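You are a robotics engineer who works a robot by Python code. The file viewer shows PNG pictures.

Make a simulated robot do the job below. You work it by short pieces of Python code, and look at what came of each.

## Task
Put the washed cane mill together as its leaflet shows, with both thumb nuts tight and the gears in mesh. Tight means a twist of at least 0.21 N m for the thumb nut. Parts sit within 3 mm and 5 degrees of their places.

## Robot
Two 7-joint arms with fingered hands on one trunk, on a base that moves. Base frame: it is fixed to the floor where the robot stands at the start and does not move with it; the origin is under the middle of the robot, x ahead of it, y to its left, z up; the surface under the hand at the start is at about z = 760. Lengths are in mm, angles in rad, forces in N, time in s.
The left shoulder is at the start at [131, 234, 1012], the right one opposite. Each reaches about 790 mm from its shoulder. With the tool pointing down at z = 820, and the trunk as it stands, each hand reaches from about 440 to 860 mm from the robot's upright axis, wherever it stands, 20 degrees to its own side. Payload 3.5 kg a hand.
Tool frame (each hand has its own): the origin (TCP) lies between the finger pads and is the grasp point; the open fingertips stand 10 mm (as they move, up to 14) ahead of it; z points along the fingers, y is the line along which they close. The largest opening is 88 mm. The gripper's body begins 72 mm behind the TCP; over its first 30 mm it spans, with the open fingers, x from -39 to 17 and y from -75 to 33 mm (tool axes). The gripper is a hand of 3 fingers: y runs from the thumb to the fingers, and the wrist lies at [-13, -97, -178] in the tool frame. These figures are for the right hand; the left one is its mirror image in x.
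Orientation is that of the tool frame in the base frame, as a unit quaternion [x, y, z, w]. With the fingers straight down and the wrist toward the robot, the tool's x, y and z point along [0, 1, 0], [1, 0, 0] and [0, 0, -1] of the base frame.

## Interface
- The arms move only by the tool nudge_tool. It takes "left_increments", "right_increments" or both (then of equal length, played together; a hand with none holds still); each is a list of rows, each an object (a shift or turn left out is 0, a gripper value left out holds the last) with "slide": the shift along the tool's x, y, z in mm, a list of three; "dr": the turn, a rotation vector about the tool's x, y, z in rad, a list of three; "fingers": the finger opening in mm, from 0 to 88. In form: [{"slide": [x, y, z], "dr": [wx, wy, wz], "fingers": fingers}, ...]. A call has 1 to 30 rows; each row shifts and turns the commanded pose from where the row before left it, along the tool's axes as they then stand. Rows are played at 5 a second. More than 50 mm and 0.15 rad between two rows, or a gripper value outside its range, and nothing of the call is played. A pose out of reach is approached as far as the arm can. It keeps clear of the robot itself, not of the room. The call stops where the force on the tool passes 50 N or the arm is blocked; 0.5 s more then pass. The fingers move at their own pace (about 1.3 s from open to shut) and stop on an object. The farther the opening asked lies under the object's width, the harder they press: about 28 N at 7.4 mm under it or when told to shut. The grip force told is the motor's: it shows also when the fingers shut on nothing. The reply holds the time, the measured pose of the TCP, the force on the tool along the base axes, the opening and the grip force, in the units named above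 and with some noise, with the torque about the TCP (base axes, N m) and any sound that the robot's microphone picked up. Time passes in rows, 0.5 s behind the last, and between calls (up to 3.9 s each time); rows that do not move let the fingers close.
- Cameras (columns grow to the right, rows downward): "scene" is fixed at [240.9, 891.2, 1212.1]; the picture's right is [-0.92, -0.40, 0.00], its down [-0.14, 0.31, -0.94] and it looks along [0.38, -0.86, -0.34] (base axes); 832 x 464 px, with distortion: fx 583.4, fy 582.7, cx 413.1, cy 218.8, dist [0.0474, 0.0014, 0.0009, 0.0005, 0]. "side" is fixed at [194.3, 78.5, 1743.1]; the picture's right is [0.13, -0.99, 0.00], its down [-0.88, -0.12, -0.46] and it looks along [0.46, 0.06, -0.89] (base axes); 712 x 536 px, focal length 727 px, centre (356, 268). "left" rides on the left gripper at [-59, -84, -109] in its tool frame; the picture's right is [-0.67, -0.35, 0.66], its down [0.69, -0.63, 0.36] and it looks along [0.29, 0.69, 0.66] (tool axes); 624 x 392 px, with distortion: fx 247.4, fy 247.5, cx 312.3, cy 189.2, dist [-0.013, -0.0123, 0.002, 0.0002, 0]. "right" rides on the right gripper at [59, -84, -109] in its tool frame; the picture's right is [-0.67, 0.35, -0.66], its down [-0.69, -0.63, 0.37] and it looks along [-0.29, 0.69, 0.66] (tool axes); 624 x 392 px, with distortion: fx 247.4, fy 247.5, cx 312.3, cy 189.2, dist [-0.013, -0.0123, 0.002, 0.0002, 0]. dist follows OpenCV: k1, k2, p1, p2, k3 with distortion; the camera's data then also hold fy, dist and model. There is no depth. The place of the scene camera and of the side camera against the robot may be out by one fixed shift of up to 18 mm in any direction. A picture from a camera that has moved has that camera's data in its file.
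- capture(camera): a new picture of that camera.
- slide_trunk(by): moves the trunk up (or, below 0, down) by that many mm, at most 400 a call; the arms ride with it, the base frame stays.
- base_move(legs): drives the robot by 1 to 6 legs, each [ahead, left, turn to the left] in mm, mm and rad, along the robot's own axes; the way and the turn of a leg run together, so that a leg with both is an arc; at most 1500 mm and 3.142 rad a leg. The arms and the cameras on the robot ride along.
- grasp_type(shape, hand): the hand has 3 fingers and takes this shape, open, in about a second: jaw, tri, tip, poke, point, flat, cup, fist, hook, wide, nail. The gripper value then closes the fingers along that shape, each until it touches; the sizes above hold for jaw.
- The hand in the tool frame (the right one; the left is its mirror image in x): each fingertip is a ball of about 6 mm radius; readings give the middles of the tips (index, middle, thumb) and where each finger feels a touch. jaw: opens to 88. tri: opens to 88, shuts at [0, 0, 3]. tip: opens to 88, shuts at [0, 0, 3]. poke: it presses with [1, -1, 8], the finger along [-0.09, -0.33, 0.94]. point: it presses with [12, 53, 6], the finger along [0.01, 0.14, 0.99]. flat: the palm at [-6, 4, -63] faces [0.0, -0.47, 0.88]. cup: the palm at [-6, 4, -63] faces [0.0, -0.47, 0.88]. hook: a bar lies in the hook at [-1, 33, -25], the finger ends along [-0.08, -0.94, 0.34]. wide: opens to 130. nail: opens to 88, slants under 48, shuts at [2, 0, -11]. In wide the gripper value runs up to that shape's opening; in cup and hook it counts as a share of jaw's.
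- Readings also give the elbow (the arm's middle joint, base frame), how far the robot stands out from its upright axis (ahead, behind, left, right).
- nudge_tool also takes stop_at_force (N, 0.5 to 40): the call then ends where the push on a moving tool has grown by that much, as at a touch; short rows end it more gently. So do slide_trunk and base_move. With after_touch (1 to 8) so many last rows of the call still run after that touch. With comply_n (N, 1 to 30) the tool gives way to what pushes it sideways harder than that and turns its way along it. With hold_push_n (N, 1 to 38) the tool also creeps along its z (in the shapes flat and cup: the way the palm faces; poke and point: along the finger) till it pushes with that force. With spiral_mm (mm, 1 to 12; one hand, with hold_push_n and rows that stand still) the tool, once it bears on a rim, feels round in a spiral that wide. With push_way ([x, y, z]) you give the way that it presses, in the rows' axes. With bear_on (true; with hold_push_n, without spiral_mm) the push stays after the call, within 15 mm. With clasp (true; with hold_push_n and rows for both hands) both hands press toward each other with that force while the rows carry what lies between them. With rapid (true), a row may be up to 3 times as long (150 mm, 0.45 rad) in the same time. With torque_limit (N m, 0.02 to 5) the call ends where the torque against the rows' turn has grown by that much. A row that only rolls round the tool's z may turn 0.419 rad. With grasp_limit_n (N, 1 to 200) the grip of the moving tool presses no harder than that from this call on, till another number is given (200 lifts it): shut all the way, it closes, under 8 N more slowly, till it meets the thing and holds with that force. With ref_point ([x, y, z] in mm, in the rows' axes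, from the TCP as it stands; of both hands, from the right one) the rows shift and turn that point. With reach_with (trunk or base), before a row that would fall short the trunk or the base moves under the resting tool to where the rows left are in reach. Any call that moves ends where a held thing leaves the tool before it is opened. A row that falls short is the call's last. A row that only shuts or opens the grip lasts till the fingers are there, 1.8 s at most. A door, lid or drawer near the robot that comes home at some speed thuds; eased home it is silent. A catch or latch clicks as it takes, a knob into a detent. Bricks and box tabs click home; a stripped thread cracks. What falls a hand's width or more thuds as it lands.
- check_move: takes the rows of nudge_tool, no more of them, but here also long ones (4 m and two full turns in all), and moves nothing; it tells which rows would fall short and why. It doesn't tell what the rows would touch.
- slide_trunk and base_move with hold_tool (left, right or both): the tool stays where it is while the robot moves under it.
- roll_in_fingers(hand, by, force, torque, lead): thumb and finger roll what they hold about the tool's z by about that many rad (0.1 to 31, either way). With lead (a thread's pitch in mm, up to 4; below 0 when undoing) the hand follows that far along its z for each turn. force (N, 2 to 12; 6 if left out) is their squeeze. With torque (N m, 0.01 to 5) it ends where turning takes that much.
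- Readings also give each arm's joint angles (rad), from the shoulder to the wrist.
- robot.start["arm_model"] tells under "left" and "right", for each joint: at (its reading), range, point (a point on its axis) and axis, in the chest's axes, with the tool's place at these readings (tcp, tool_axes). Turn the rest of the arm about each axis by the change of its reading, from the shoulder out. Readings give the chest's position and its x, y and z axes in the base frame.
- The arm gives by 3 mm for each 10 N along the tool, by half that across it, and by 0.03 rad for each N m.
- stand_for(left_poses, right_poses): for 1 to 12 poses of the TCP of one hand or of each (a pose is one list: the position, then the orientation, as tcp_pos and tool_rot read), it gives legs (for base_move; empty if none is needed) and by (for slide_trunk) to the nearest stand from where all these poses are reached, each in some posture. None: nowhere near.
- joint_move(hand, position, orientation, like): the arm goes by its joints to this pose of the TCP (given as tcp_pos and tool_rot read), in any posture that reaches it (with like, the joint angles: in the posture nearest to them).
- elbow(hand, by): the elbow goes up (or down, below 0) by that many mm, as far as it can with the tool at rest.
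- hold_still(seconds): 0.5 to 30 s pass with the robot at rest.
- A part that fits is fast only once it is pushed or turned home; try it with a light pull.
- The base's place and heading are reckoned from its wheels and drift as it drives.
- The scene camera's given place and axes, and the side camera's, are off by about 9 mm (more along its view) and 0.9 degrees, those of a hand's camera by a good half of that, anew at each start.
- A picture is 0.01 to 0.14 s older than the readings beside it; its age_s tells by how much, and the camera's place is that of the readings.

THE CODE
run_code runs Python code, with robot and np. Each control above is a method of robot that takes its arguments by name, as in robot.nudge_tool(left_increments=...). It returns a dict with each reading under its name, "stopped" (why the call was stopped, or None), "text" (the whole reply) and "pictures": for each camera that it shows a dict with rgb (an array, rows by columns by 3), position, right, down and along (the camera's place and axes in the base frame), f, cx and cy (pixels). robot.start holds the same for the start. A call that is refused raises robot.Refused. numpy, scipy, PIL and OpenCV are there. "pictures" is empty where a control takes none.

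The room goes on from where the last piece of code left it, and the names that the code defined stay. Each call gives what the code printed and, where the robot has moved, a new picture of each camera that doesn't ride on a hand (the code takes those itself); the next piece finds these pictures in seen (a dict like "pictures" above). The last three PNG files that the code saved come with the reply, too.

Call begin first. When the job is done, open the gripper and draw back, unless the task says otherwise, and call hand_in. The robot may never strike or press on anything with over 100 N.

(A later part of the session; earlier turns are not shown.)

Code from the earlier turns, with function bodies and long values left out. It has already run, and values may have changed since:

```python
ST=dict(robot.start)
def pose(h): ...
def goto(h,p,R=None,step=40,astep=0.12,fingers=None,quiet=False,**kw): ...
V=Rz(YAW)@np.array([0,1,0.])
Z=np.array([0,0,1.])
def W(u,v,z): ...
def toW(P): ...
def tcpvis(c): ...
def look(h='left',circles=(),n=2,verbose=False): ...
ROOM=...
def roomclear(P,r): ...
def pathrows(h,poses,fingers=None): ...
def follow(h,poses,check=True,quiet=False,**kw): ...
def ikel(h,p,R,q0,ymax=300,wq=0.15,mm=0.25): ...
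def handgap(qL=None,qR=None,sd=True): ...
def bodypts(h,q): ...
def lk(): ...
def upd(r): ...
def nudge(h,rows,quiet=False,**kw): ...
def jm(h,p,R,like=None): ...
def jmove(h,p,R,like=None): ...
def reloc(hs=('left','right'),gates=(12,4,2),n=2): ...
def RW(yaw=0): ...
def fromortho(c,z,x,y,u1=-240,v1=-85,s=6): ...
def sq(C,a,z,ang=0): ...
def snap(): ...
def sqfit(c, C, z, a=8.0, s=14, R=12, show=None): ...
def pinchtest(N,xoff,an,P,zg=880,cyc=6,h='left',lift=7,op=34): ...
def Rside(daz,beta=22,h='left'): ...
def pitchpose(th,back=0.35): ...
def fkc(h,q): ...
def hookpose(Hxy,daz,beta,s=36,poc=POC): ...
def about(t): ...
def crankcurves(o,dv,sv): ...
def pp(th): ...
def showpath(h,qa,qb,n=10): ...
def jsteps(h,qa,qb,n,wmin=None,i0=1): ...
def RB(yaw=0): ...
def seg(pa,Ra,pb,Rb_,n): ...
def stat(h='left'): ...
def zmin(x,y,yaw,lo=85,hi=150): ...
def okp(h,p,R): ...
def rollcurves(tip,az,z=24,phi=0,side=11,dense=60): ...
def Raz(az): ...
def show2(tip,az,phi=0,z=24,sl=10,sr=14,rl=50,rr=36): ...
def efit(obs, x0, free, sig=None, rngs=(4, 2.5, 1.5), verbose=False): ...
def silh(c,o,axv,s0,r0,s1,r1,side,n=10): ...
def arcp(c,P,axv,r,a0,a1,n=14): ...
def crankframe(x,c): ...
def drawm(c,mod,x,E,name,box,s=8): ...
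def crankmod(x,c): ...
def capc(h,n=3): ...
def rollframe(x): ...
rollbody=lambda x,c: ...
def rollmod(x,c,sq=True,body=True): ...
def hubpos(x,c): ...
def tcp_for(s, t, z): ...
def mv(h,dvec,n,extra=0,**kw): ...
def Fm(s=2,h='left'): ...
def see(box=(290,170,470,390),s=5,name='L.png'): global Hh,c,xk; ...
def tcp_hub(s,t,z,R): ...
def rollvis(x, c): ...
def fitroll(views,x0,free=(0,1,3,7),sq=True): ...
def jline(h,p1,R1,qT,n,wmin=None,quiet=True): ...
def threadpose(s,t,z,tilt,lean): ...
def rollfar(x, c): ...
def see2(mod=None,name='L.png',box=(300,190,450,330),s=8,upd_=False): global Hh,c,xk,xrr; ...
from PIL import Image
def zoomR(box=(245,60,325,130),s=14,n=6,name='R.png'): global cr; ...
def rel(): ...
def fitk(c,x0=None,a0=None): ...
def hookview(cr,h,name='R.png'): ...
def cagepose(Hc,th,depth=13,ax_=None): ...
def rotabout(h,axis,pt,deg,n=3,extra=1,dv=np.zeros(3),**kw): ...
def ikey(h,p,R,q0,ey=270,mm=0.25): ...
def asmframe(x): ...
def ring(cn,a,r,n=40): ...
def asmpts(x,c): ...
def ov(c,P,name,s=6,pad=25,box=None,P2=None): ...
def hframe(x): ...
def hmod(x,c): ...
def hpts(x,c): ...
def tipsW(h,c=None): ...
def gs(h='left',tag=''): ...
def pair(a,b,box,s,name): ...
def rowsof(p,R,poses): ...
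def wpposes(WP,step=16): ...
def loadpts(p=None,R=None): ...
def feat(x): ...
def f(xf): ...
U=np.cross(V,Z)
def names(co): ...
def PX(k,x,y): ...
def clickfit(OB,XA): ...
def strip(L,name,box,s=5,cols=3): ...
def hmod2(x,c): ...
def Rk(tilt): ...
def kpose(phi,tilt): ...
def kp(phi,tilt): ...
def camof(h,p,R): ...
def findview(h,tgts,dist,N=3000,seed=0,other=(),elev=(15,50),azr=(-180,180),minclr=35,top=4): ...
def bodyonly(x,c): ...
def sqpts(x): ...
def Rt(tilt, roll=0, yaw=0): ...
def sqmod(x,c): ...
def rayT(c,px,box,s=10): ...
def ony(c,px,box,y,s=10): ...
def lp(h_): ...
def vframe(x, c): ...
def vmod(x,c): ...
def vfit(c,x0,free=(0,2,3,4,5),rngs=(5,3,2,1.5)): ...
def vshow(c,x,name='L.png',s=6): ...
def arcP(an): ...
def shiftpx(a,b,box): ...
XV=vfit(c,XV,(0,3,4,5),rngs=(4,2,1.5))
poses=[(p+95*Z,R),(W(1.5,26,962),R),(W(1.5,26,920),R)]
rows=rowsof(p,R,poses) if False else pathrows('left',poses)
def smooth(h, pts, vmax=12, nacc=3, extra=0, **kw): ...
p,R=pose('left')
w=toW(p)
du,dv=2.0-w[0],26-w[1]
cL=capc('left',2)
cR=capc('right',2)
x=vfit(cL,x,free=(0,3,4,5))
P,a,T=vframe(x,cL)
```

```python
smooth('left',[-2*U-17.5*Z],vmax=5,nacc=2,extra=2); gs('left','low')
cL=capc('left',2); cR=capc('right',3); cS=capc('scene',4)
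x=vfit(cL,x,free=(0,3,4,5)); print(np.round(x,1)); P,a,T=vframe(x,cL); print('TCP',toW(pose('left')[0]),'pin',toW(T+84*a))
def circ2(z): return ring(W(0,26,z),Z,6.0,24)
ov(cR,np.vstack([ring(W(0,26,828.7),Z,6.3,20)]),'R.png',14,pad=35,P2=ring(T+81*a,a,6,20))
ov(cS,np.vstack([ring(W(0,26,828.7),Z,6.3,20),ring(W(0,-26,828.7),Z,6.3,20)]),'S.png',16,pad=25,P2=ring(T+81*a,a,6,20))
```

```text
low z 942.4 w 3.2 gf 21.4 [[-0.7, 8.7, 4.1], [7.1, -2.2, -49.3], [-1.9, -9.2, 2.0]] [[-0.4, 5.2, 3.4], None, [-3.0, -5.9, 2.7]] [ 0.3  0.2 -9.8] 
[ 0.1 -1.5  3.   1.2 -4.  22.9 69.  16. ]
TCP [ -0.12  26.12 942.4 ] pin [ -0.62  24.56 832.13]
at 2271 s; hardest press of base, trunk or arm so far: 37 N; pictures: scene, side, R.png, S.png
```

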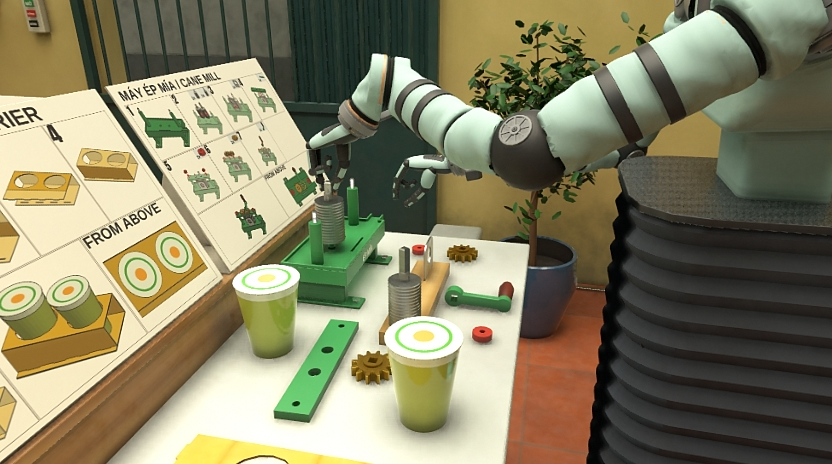

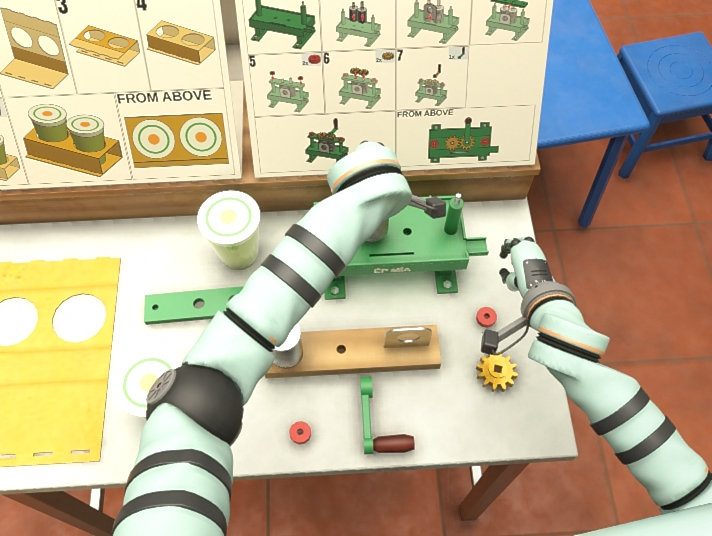

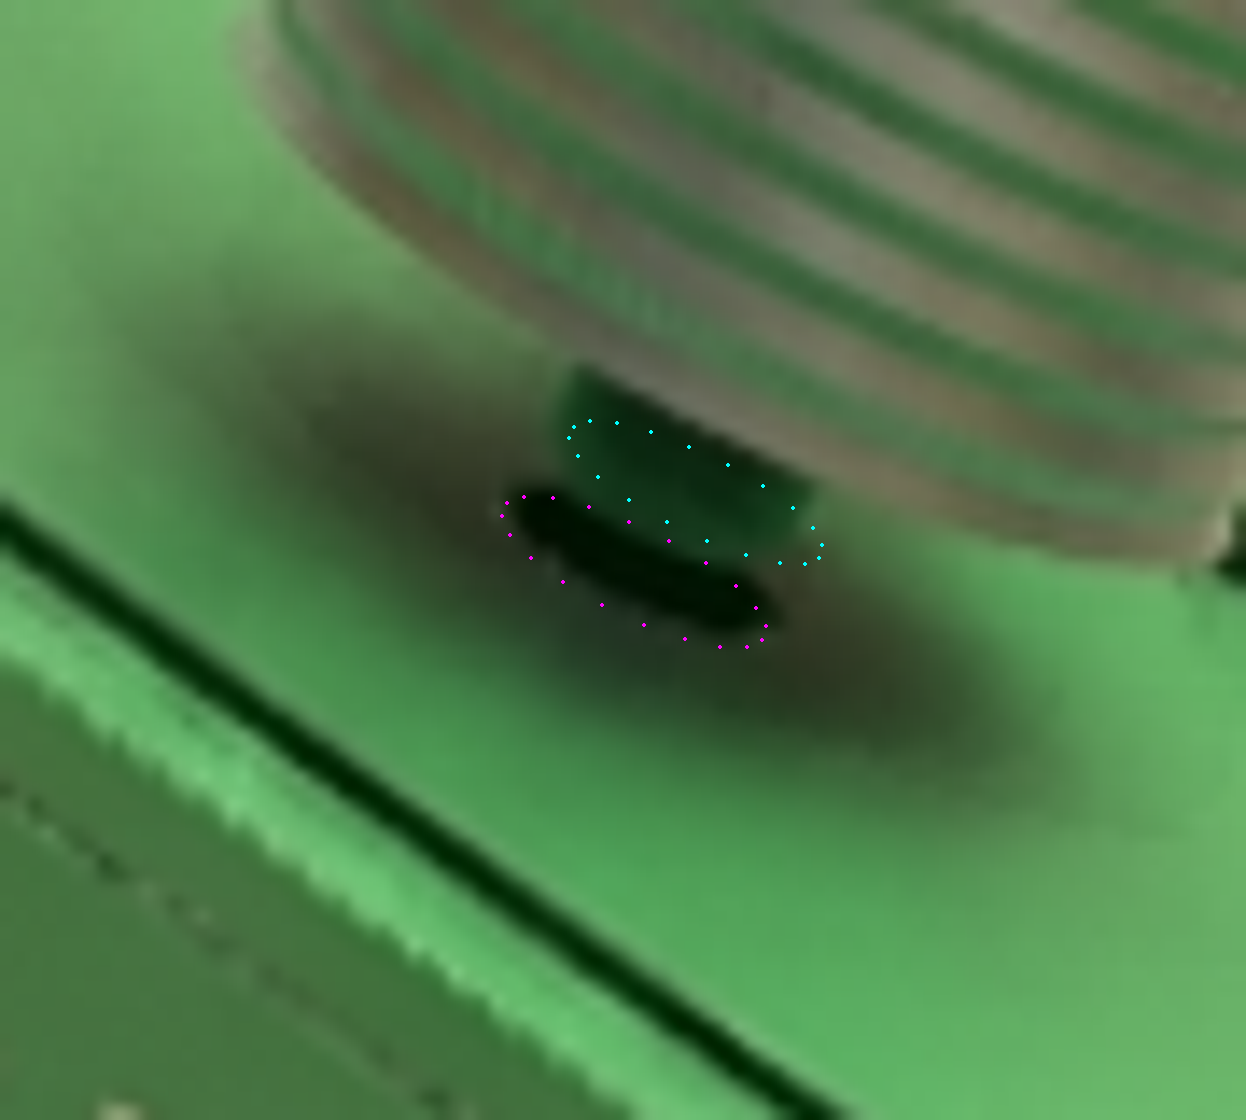

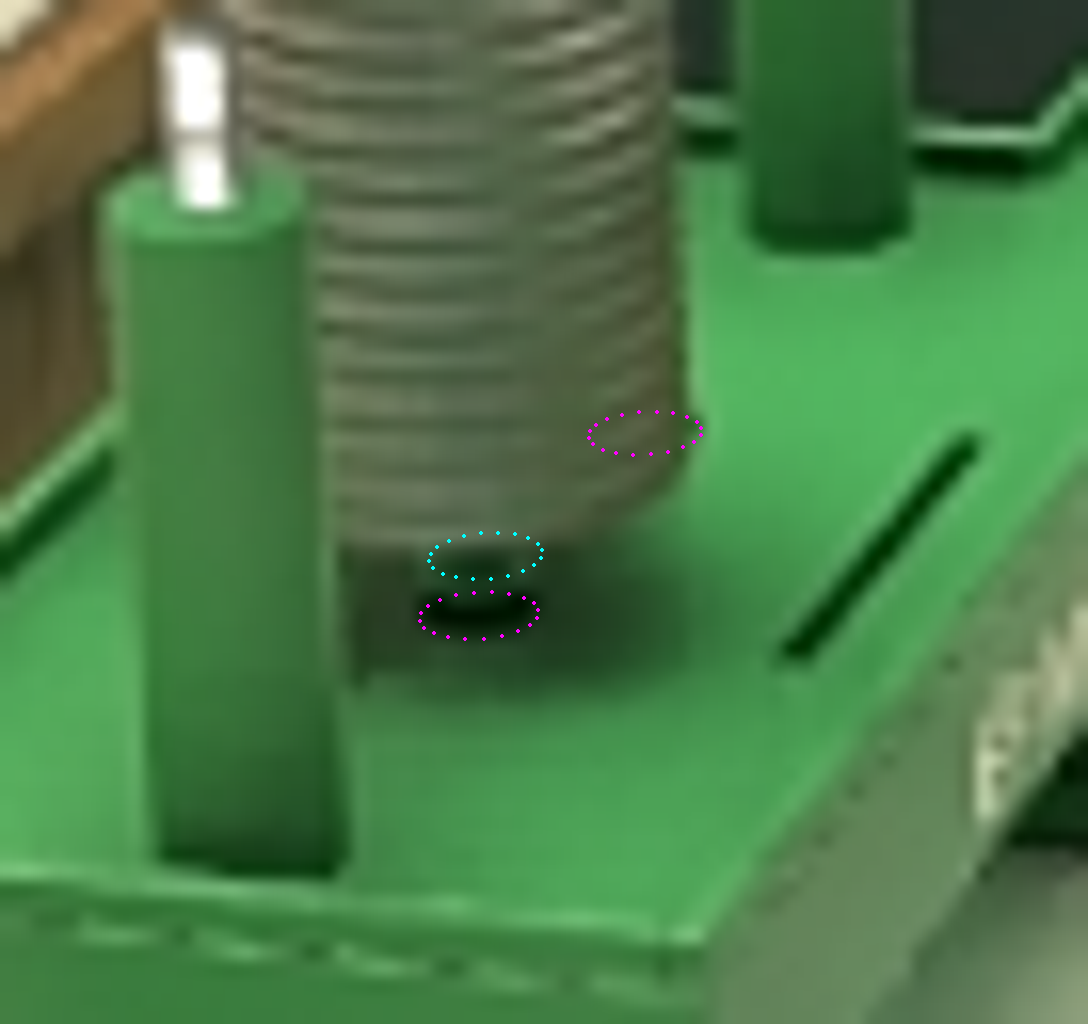

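```python
mv('left',1.0*U-4*Z,3,extra=2); gs('left','a')
for k in range(7):
    mv('left',-2.5*Z,2,extra=2); gs('left',str(k))
    if ST['stopped'] or ST['left_mean force'][2]>-5: break
cL=capc('left',2); cR=capc('right',3)
x=vfit(cL,x,free=(0,3,4,5)); print(np.round(x,1)); P,a,T=vframe(x,cL); print('TCP',toW(pose('left')[0]),'pin',toW(T+84*a))
ov(cR,np.vstack([ring(W(0,26,828.7),Z,6.3,20)]),'R.png',14,pad=35,P2=ring(T+81*a,a,6,20))
```

```text
a z 936.5 w 3.2 gf 20.8 [[-0.7, 8.7, 4.1], [7.1, -2.2, -49.3], [1.0, -9.1, 2.6]] [[-0.9, 4.9, 2.5], None, [0.2, -5.7, 2.9]] [  0.3  -0.4 -10. ] 
0 z 935.3 w 3.2 gf 20.7 [[-0.7, 8.7, 4.1], [7.1, -2.2, -49.3], [1.0, -9.1, 2.6]] [[-0.4, 5.0, 3.1], None, [0.1, -5.7, 2.7]] [ 0.2 -0.  -9.4] 
1 z 932.6 w 3.2 gf 21.0 [[-0.7, 8.7, 4.1], [7.1, -2.2, -49.3], [1.0, -9.1, 2.6]] [[-0.3, 5.1, 2.7], None, [0.5, -6.2, 2.4]] [ 0.1 -0.1 -9.9] 
2 z 928.7 w 3.2 gf 21.2 [[-0.7, 8.7, 4.1], [7.1, -2.2, -49.3], [1.0, -9.1, 2.6]] [[-0.1, 4.8, 2.9], None, [0.9, -5.8, 3.7]] [-0.2 -0.2 -9.9] 
3 z 926.0 w 3.2 gf 20.9 [[-0.7, 8.7, 4.1], [7.1, -2.2, -49.3], [1.0, -9.1, 2.6]] [[-1.2, 4.8, 2.9], None, [0.0, -5.7, 3.2]] [ 0.2 -0.5 -9.7] 
4 z 924.7 w 3.2 gf 21.3 [[-0.7, 8.7, 4.1], [7.1, -2.2, -49.3], [0.6, -9.8, 2.3]] [[-0.5, 4.4, 4.1], None, [0.3, -6.8, 2.7]] [-0.1 -0.  -9.3] 
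5 z 923.7 w 3.2 gf 20.9 [[-0.7, 8.7, 4.1], [7.1, -2.2, -49.3], [-1.2, -8.5, 2.3]] [[-1.3, 4.7, 3.1], None, [-0.9, -6.0, 3.0]] [ 0.  -1.  -5.8] 
6 z 924.2 w 3.2 gf 21.0 [[-0.7, 8.7, 4.1], [7.1, -2.2, -49.3], [-1.2, -8.5, 2.3]] [[-0.8, 5.0, 2.8], None, [-1.5, -6.1, 2.6]] [ 0.6 -2.4 -0.6] 
[ 0.9 -1.5  3.   1.6 -4.3 21.6 69.  16. ]
TCP [  0.64  25.43 924.2 ] pin [ -0.4   24.48 814.52]
at 2279 s; hardest press of base, trunk or arm so far: 37 N; pictures: scene, side, R.png
```

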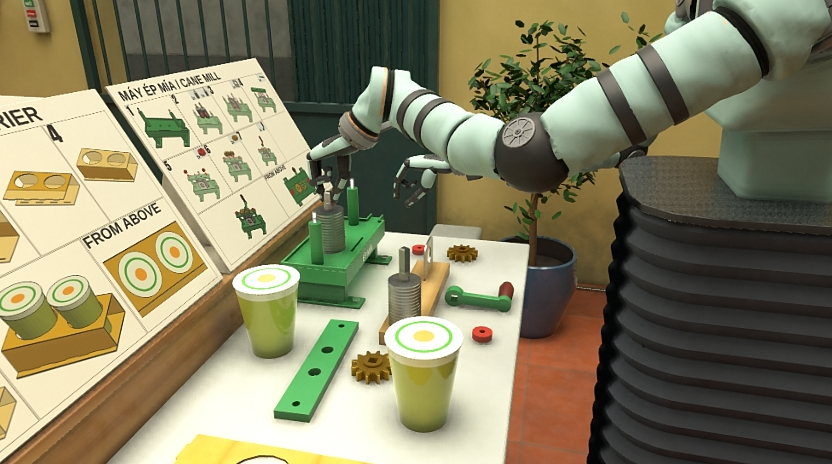

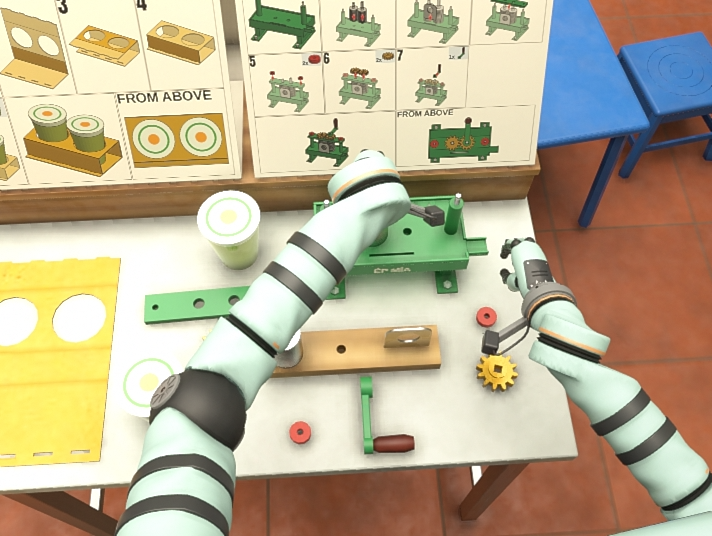

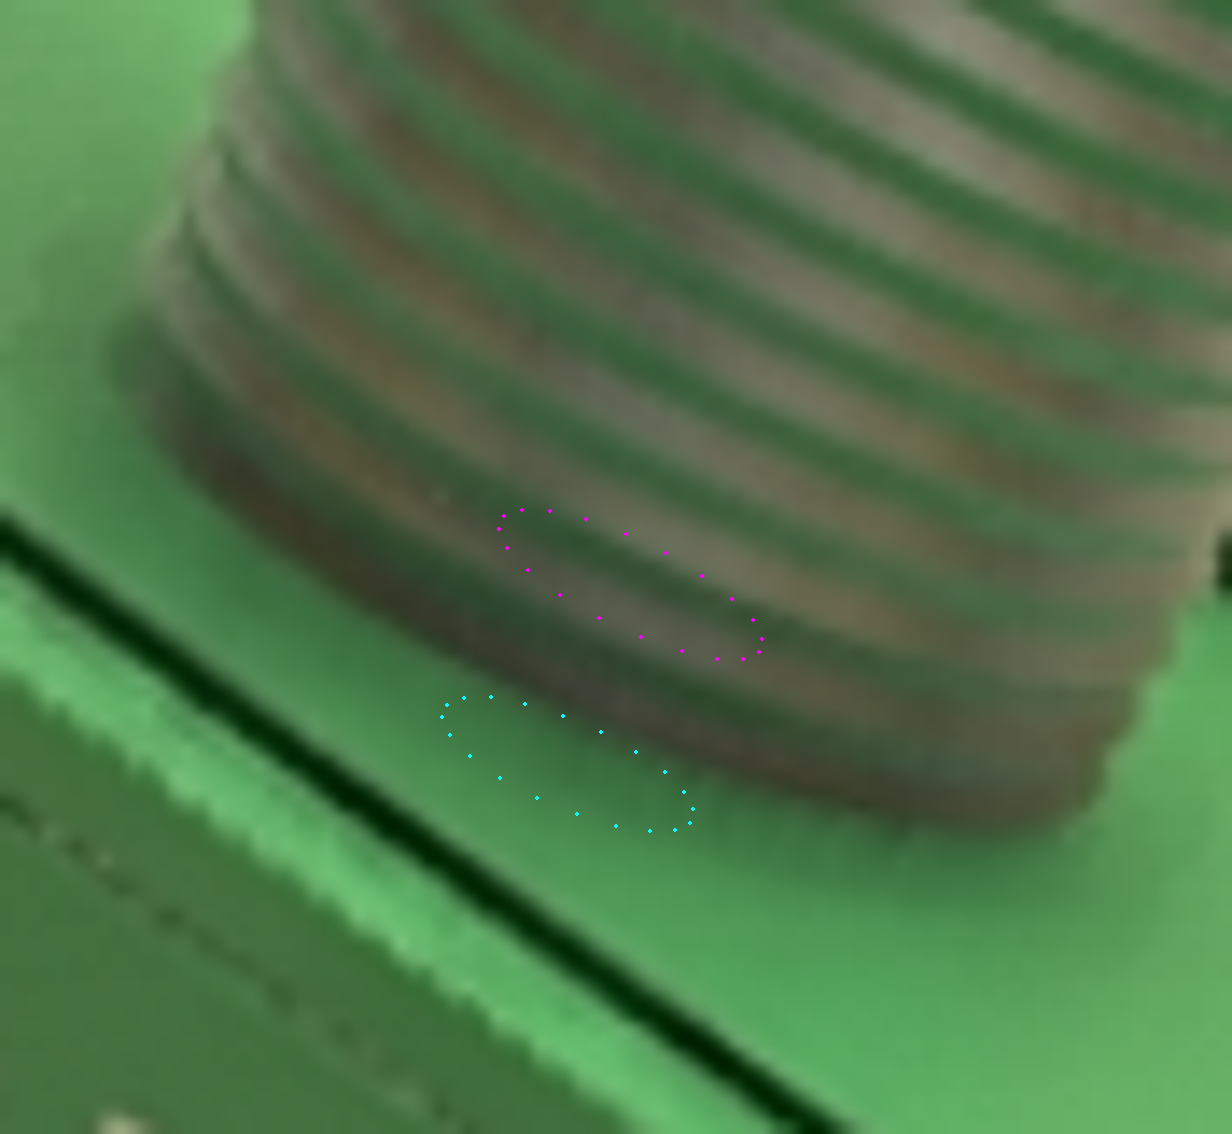

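```python
nudge('left',[{'fingers':0},{},{}],quiet=True,grasp_limit_n=6); gs('left','6')
nudge('left',[{'fingers':14},{},{}],quiet=True); gs('left','14')
nudge('left',[{'fingers':34},{},{}],quiet=True); gs('left','34')
if not ST['stopped']:
    mv('left',45*Z,3,extra=2,stop_at_force=5); gs('left','up')
cL=capc('left',3); cR=capc('right',3); cS=capc('scene',4)
def rollm(u,v,zb,L=35):
    return np.vstack([ring(W(u,v,zb),Z,24,40),ring(W(u,v,zb+69),Z,24,40),ring(W(u,v,zb+69+L),Z,5.5,16)])
ov(cL,rollm(0,26,829.7),'L.png',6,pad=25); ov(cR,rollm(0,26,829.7),'R.png',6,pad=25); ov(cS,rollm(0,26,829.7),'S.png',10,pad=25)
```

```text
6 z 924.3 w 4.2 gf 6.2 [[-0.7, 8.7, 4.1], [7.1, -2.2, -49.3], [-1.2, -10.0, 2.2]] [[-1.1, 5.3, 4.0], None, [-1.0, -6.4, 3.4]] [ 0.8 -2.3  0.1] 
14 z 925.2 w 12.4 gf 0.0 [[0.3, 12.6, 3.7], [6.8, -2.6, -39.9], [0.3, -13.8, 2.5]] None [ 0.2 -0.4 -0.6] 
34 z 925.2 w 30.3 gf 0.0 [[0.3, 23.0, 3.9], [6.8, -2.6, -39.9], [-0.1, -24.6, 2.5]] None [ 0.  -0.  -0.2] 
up z 963.3 w 30.3 gf 0.0 [[0.3, 23.0, 3.9], [6.8, -2.6, -39.9], [-0.1, -24.6, 2.5]] None [ 0.2 -0.   0.8]
at 2287 s; hardest press of base, trunk or arm so far: 37 N; pictures: scene, side, L.png, R.png, S.png
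```

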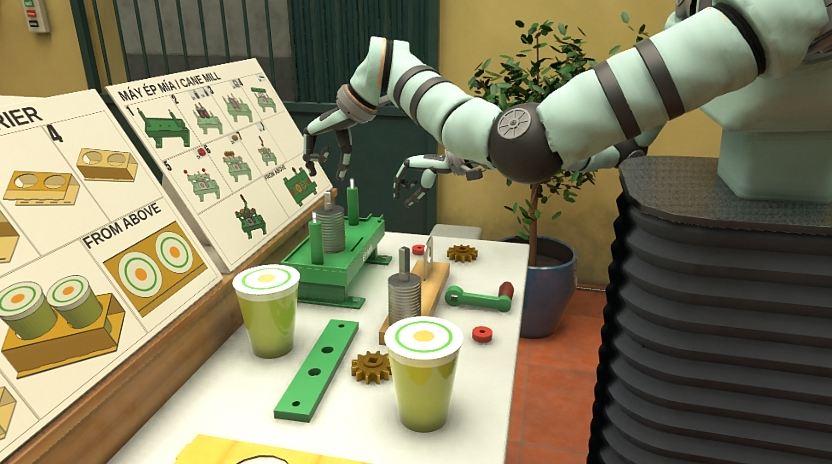

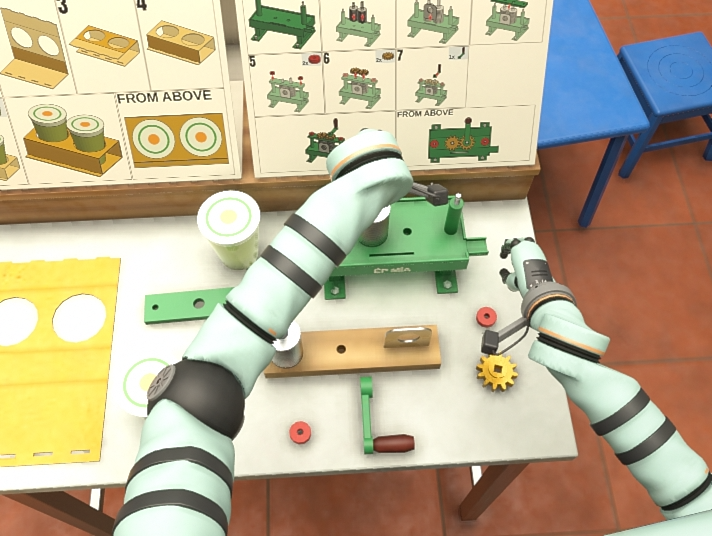

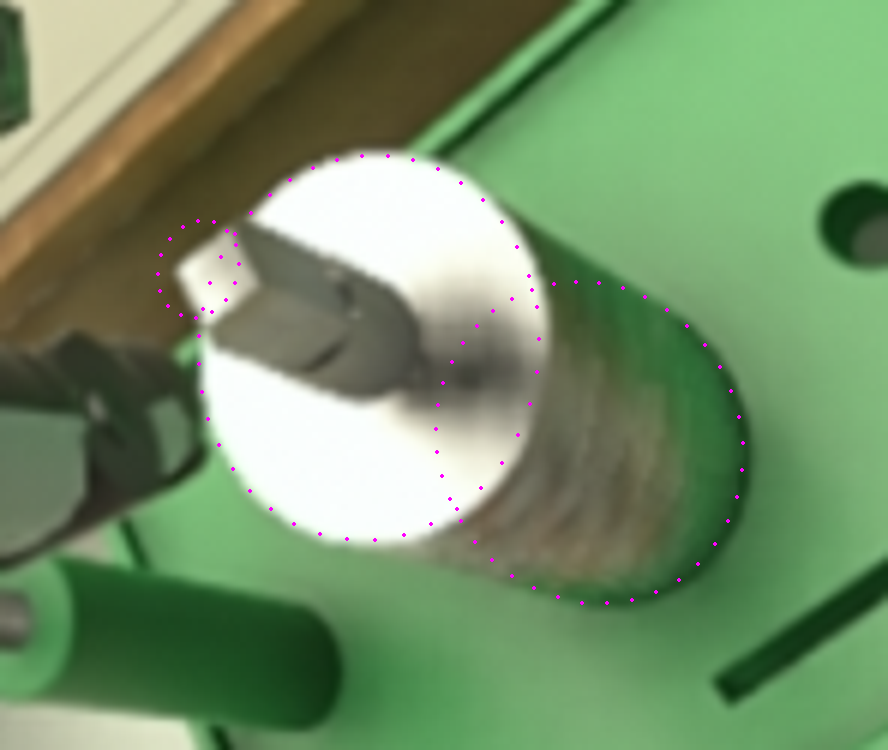

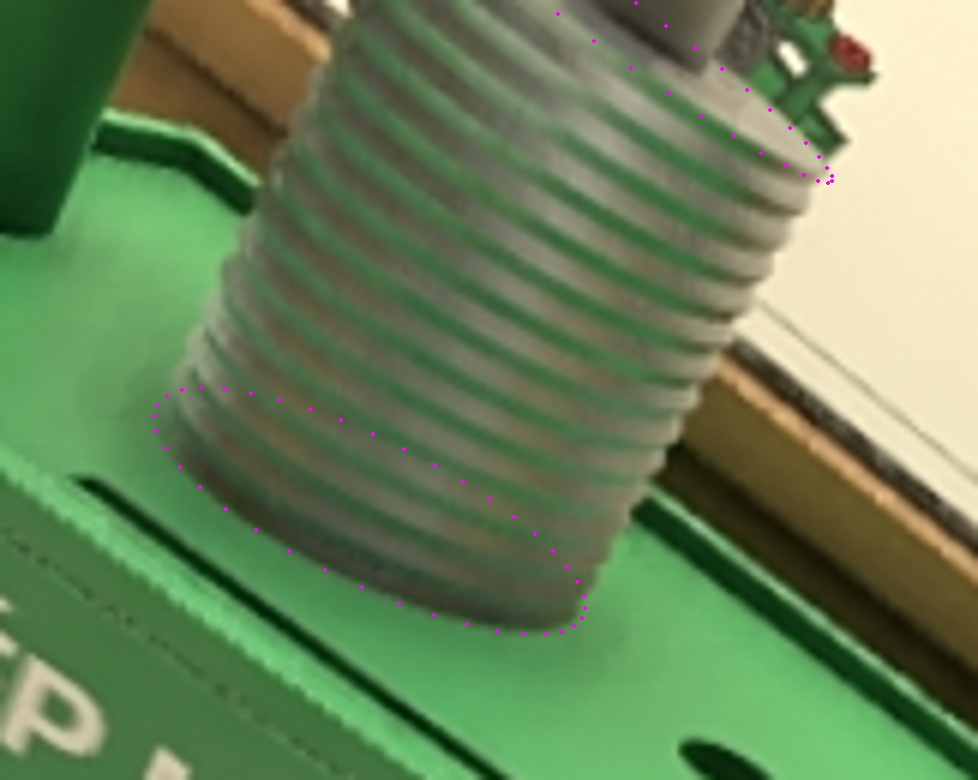

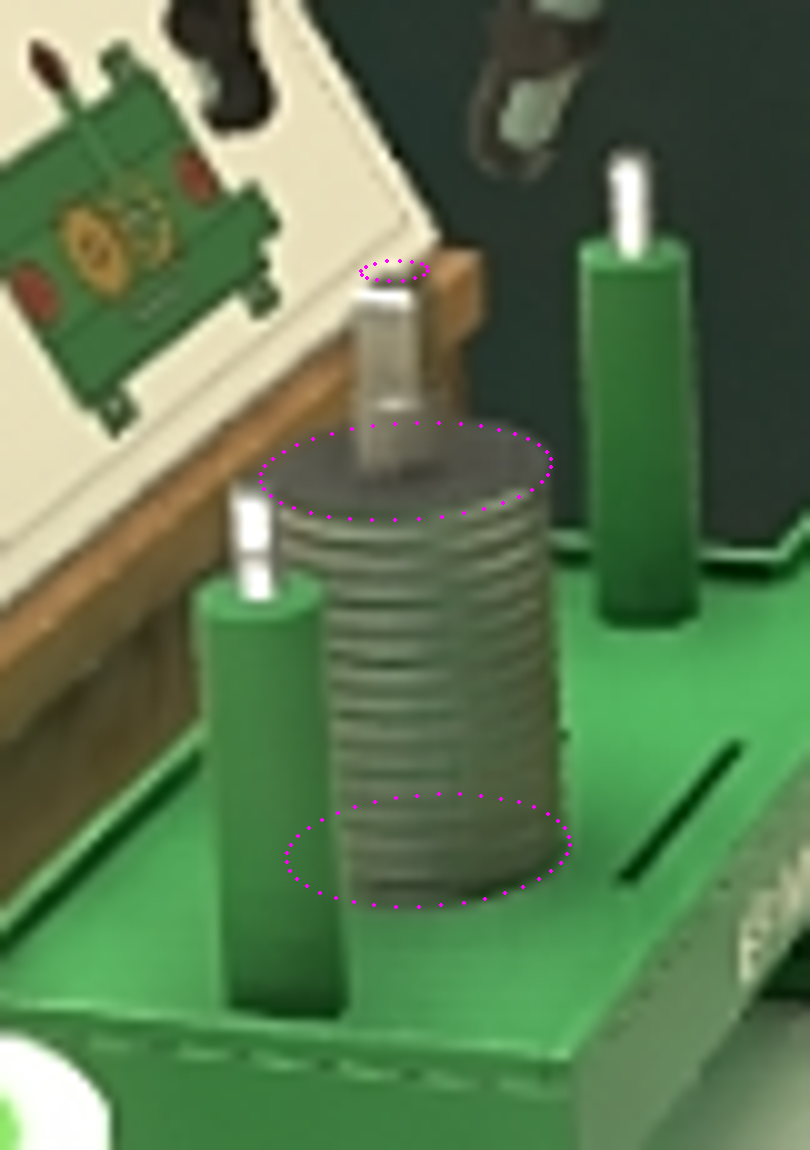

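```python
ROOM['sroller']=((-24,2,830),(24,50,900)); ROOM['sshaft']=((-8,18,900),(8,34,932))
q0=np.array(ST['left_joint angles'])
for yaw in (-28.5,61.5):
  for P in [W(-161,157.5,935),W(-161,157.5,875),W(-161,157.5,965)]:
    q,e,el=ikel('left',P,Rt(4,0,yaw),q0); print(yaw,toW(P),q.round(2),e,el,min(roomclear(Pp,r) for Pp,r in bodypts('left',q)[3:]))
for yaw in (-28.5,-14,16):
  for P in [W(0,-26,960),W(0,-26,920)]:
    q,e,el=ikel('left',P,Rt(4,0,yaw),q0); print(yaw,toW(P),q.round(2),e,el,min(roomclear(Pp,r) for Pp,r in bodypts('left',q)[3:]),handgap(q,sd=False))
```

```text
-28.5 [-161.   157.5  935. ] [ 0.33  0.22 -0.01  2.01  1.06 -1.87  0.39] 0.0 [146. 300. 950.] (np.float64(55.385092354806275), 'lroller')
-28.5 [-161.   157.5  875. ] [ 0.24  0.22 -0.05  1.89  0.93 -1.61  0.22] 0.0 [119. 300. 941.] (np.float64(-4.458813141586528), 'lroller')
-28.5 [-161.   157.5  965. ] [ 0.38  0.23  0.02  2.05  1.14 -2.01  0.49] 0.0 [163. 300. 957.] (np.float64(85.37062172905041), 'lroller')
61.5 [-161.   157.5  935. ] [ 0.48 -0.12 -0.2   1.79  0.24 -2.54  2.06] 0.0 [177. 187. 962.] (np.float64(55.404832767301585), 'lroller')
61.5 [-161.   157.5  875. ] [ 0.43  0.03 -0.34  1.68  0.35 -2.44  2.23] 0.0 [170. 229. 953.] (np.float64(-4.381847257487099), 'lroller')
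61.5 [-161.   157.5  965. ] [ 0.53 -0.17 -0.14  1.83  0.23 -2.62  2.02] 0.0 [186. 172. 970.] (np.float64(85.38462619839272), 'lroller')
-28.5 [  0. -26. 960.] [ 1.07  0.23 -0.59  1.09  0.95 -1.29  0.59] 0.0 [ 315.  238. 1088.] (np.float64(7.07498307480941), 'leaflets') 118.57605410025829
-28.5 [  0. -26. 920.] [ 1.03  0.21 -0.63  1.01  0.9  -1.16  0.54] 0.0 [ 309.  235. 1078.] (np.float64(7.0749869929029785), 'leaflets') 101.09969996062983
-14 [  0. -26. 960.] [ 1.08  0.2  -0.64  1.12  0.8  -1.39  0.97] 0.0 [ 315.  230. 1089.] (np.float64(4.168181353599422), 'leaflets') 108.80573340935211
-14 [  0. -26. 920.] [ 1.04  0.19 -0.69  1.04  0.73 -1.26  0.94] 0.0 [ 309.  227. 1078.] (np.float64(4.168189127723146), 'leaflets') 81.28737762100815
16 [  0. -26. 960.] [ 1.19  0.11 -0.76  0.97  0.72 -1.68  1.67] 0.0 [ 323.  191. 1111.] (np.float64(4.455259087239394), 'leaflets') 95.93644675218962
16 [  0. -26. 920.] [ 1.15  0.08 -0.8   0.89  0.64 -1.55  1.65] 0.0 [ 316.  185. 1100.] (np.float64(4.455250044103597), 'leaflets') 65.04703566083673
at 2287 s; hardest press of base, trunk or arm so far: 37 N; pictures: none, as the robot has not moved
```

```python
RL=Rt(4,0,-28.5); p,R=pose('left')
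follow('left',[(W(-60,26,968),R),(W(-161,157.5,965),RL),(W(-161,157.5,925),RL)],quiet=True); stat('left')
upd(robot.hold_still(seconds=0.6))
c=look('left',n=3); sh=[]; P,an,a=sqfit(c,W(-161,157.5,900.9),900.9,show=sh); print('square',toW(P),an,a,'tcpvis',toW(c['tv'][0]),'tcp',toW(pose('left')[0]))
Image.fromarray(sh[0]).resize((672,672)).save('S.png')
cL=capc('left',3); P2,an2,a2=sqfit(dict(cL,dx=0),W(-161,157.5,900.9),900.9); print(toW(P2),an2,a2)
ov(cL,np.vstack([ring(W(-161,157.5,850.8),Z,24,40),ring(W(-161,157.5,900.9),Z,5.5,12)]),'L.png',6,pad=40,P2=tipsW('left',cL))
```

```text
left B [471.1 189.4 928.3] q [ 0.41  0.7  -0.38  2.01  1.12 -1.48  0.66] elb [ 163.  421. 1015.] clr (np.float64(14.571531117044856), 'lroller') w 30.6 
square [-162.69  155.33  900.9 ] -35.2 8.29 tcpvis [-162.12  159.08  928.83] tcp [-162.45  157.69  928.7 ]
[-161.68  154.92  900.9 ] -35.2 8.36
at 2289 s; hardest press of base, trunk or arm so far: 37 N; pictures: scene, side, S.png, L.png
```

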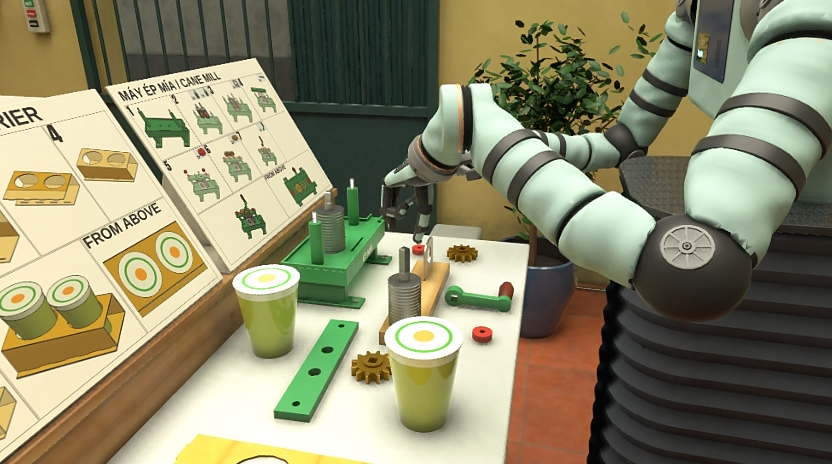

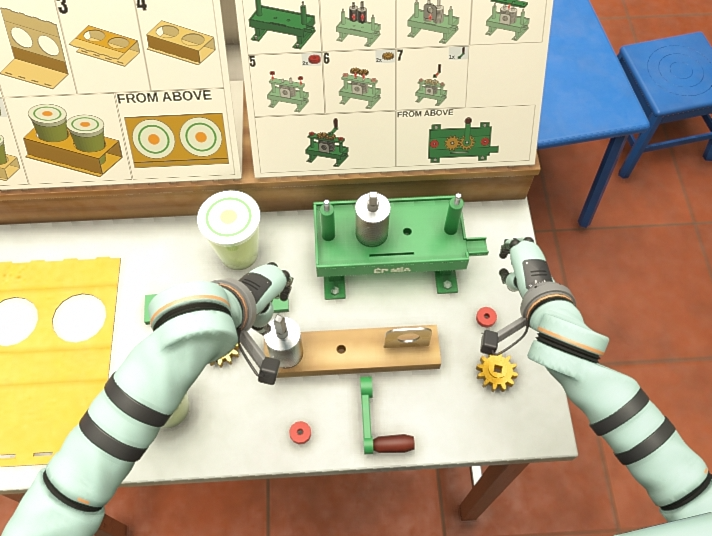

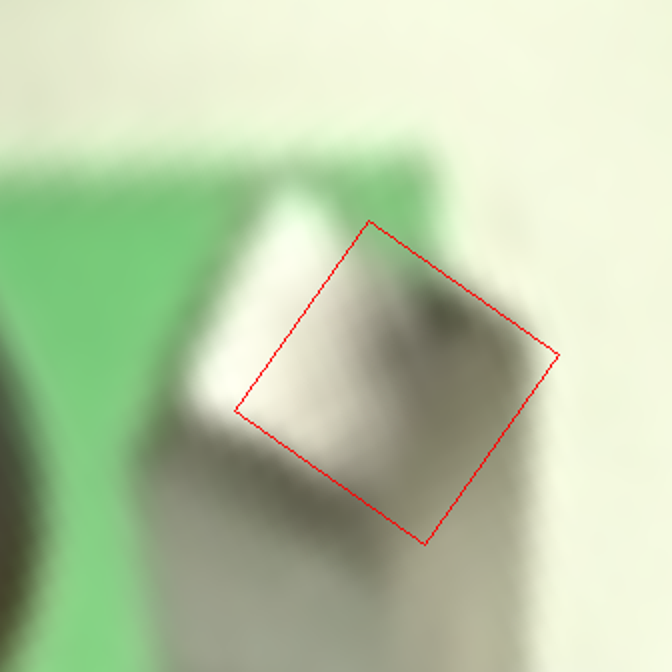

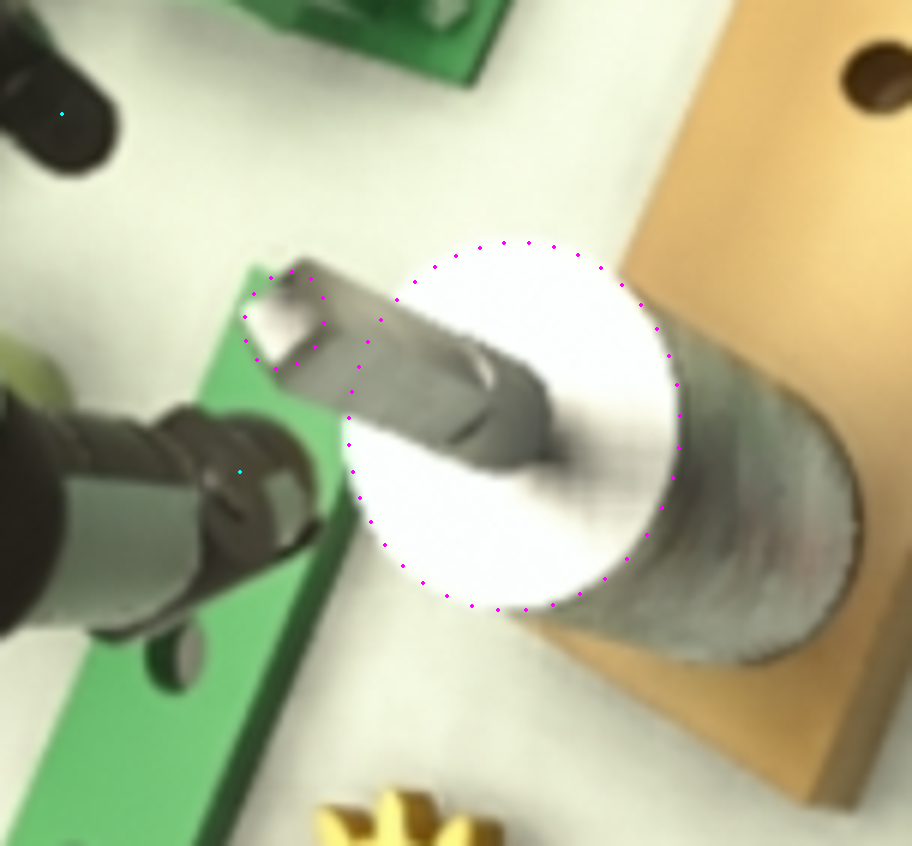

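```python
def rmod(x,c):
    # upright roller: u,v,z of body top
    T=W(*x[:3]); im=c['rgb'].astype(float); a=-Z
    return [(silh(c,T,a,6,23.7,62,23.7,1,14),im,10),(silh(c,T,a,6,23.7,62,23.7,-1,14),im,10),(arcp(c,T,a,23.5,-75,75,16),im,15),(arcp(c,T+69*a,a,23.5,-65,65,14),im,15)]
def rtool(h,x0,zp):
    c=capc(h,3); x,E=efit([(c,rmod)],x0,[0,1],sig=[3,3,1],rngs=(4,2.5,1.5)); p,R=tcpvis(c); return c,x,R.T@(W(x[0],x[1],zp)-p)
goto('left',W(-161,157.5,905),RL,step=12,quiet=True); 
goto('left',W(-161,157.5,877),RL,step=7,quiet=True,stop_at_force=4); nudge('left',[{},{},{}],quiet=True); gs('left')
c,x,t=rtool('left',[-161,157.5,850.8],pose('left')[0][2]-3); print(x.round(1),'axis in tool',t.round(1),toW(pose('left')[0]))
ov(c,np.vstack([m[0] for m in rmod(x,c)]),'L.png',5,pad=45,P2=tipsW('left',c))
```

```text
z 875.0 w 30.6 gf 0.1 [[0.3, 23.0, 3.9], [6.8, -2.6, -39.9], [-0.1, -24.6, 2.5]] None [-0.2  0.2 -0. ] 
[-162.4  157.3  850.8] axis in tool [-3.7 -1.3  4.1] [-160.28  159.04  875.  ]
at 2293 s; hardest press of base, trunk or arm so far: 37 N; pictures: scene, side, L.png
```

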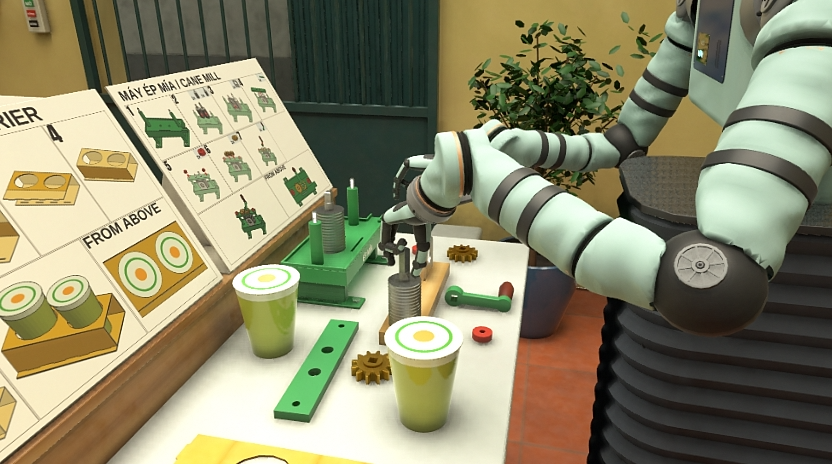

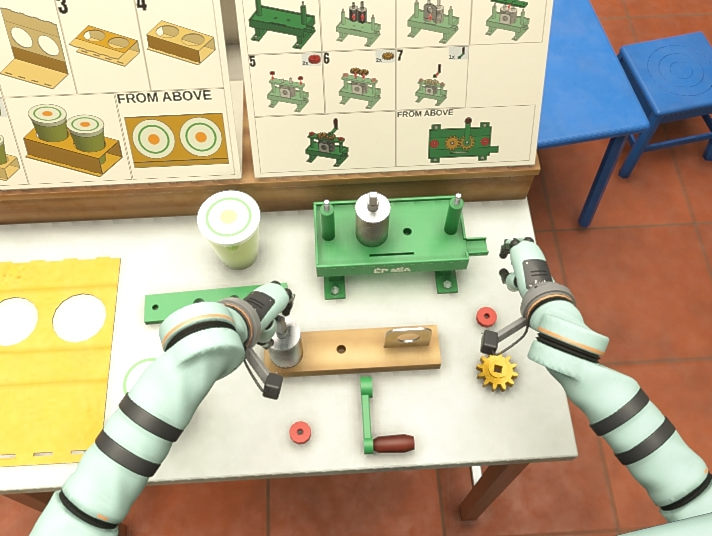

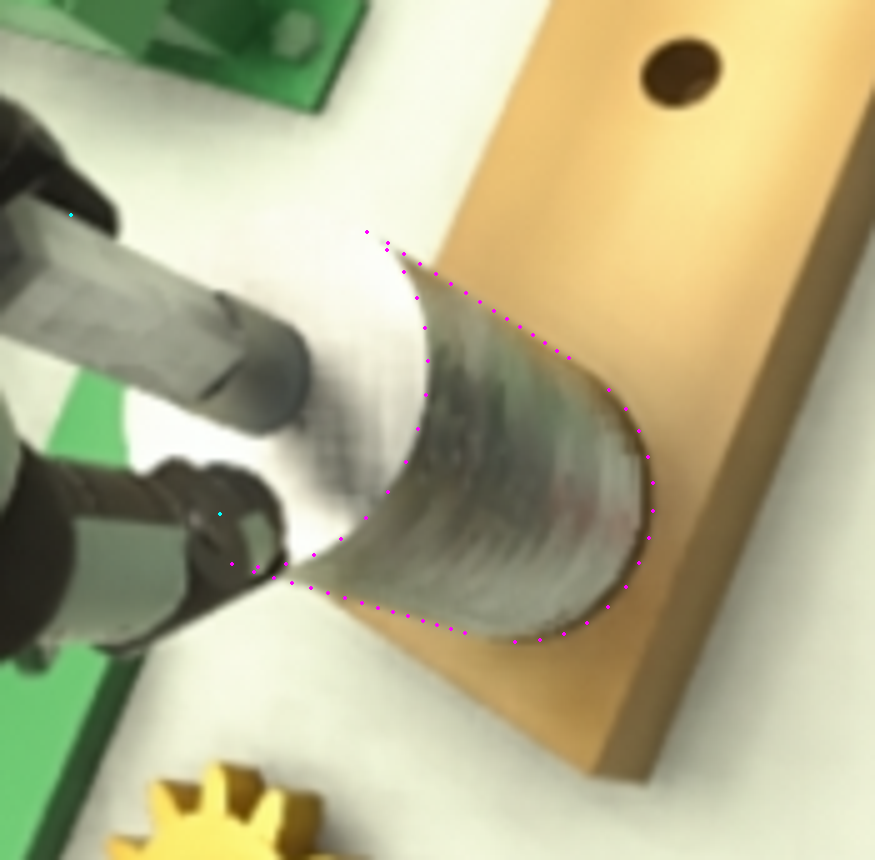

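```python
nudge('left',[{'slide':[-2,0,-0.5]},{'slide':[-2,0,-0.5]},{},{}],quiet=True)
c,x,t=rtool('left',[-161,157.5,850.8],pose('left')[0][2]-3); print(x.round(1),'axis in tool',t.round(1),toW(pose('left')[0]))
nudge('left',[{'fingers':18},{},{}],quiet=True,grasp_limit_n=4); gs('left')
c,x,t=rtool('left',[-161,157.5,850.8],pose('left')[0][2]-3); print(x.round(1),'axis in tool',t.round(1),toW(pose('left')[0]))
if abs(t[0]-0.3)<1.5:
    nudge('left',[{'fingers':0},{},{},{}],quiet=True,grasp_limit_n=4); gs('left','4')
    c,x,t=rtool('left',[-161,157.5,850.8],pose('left')[0][2]-3); print(x.round(1),'axis in tool',t.round(1),toW(pose('left')[0]))
ov(c,np.vstack([m[0] for m in rmod(x,c)]),'L.png',5,pad=55,P2=tipsW('left',c))
```

```text
[-160.8  155.5  850.8] axis in tool [-0.8 -1.5  2.6] [-160.16  155.2   877.8 ]
 z 877.1 w 16.3 gf 0.0 [[-0.2, 15.4, 4.0], [8.0, -3.0, -39.9], [-0.7, -15.0, 2.8]] [None, [2.2, 3.1, -23.2], None] [0.5 2.1 1. ] 
[-162.   156.2  850.8] axis in tool [-0.8 -1.7  3.7] [-160.42  154.95  877.1 ]
4 z 877.5 w 4.5 gf 2.5 [[-1.1, 8.7, 3.9], [6.5, -2.9, -45.6], [0.0, -10.6, 3.3]] [[-0.9, 5.1, 3.9], None, [0.1, -5.9, 3.1]] [0.5 2.2 1.2] 
[-162.7  155.6  850.8] axis in tool [-0.5 -1.8  2.7] [-161.07  156.13  877.5 ]
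at 2297 s; hardest press of base, trunk or arm so far: 37 N; pictures: scene, side, L.png
```

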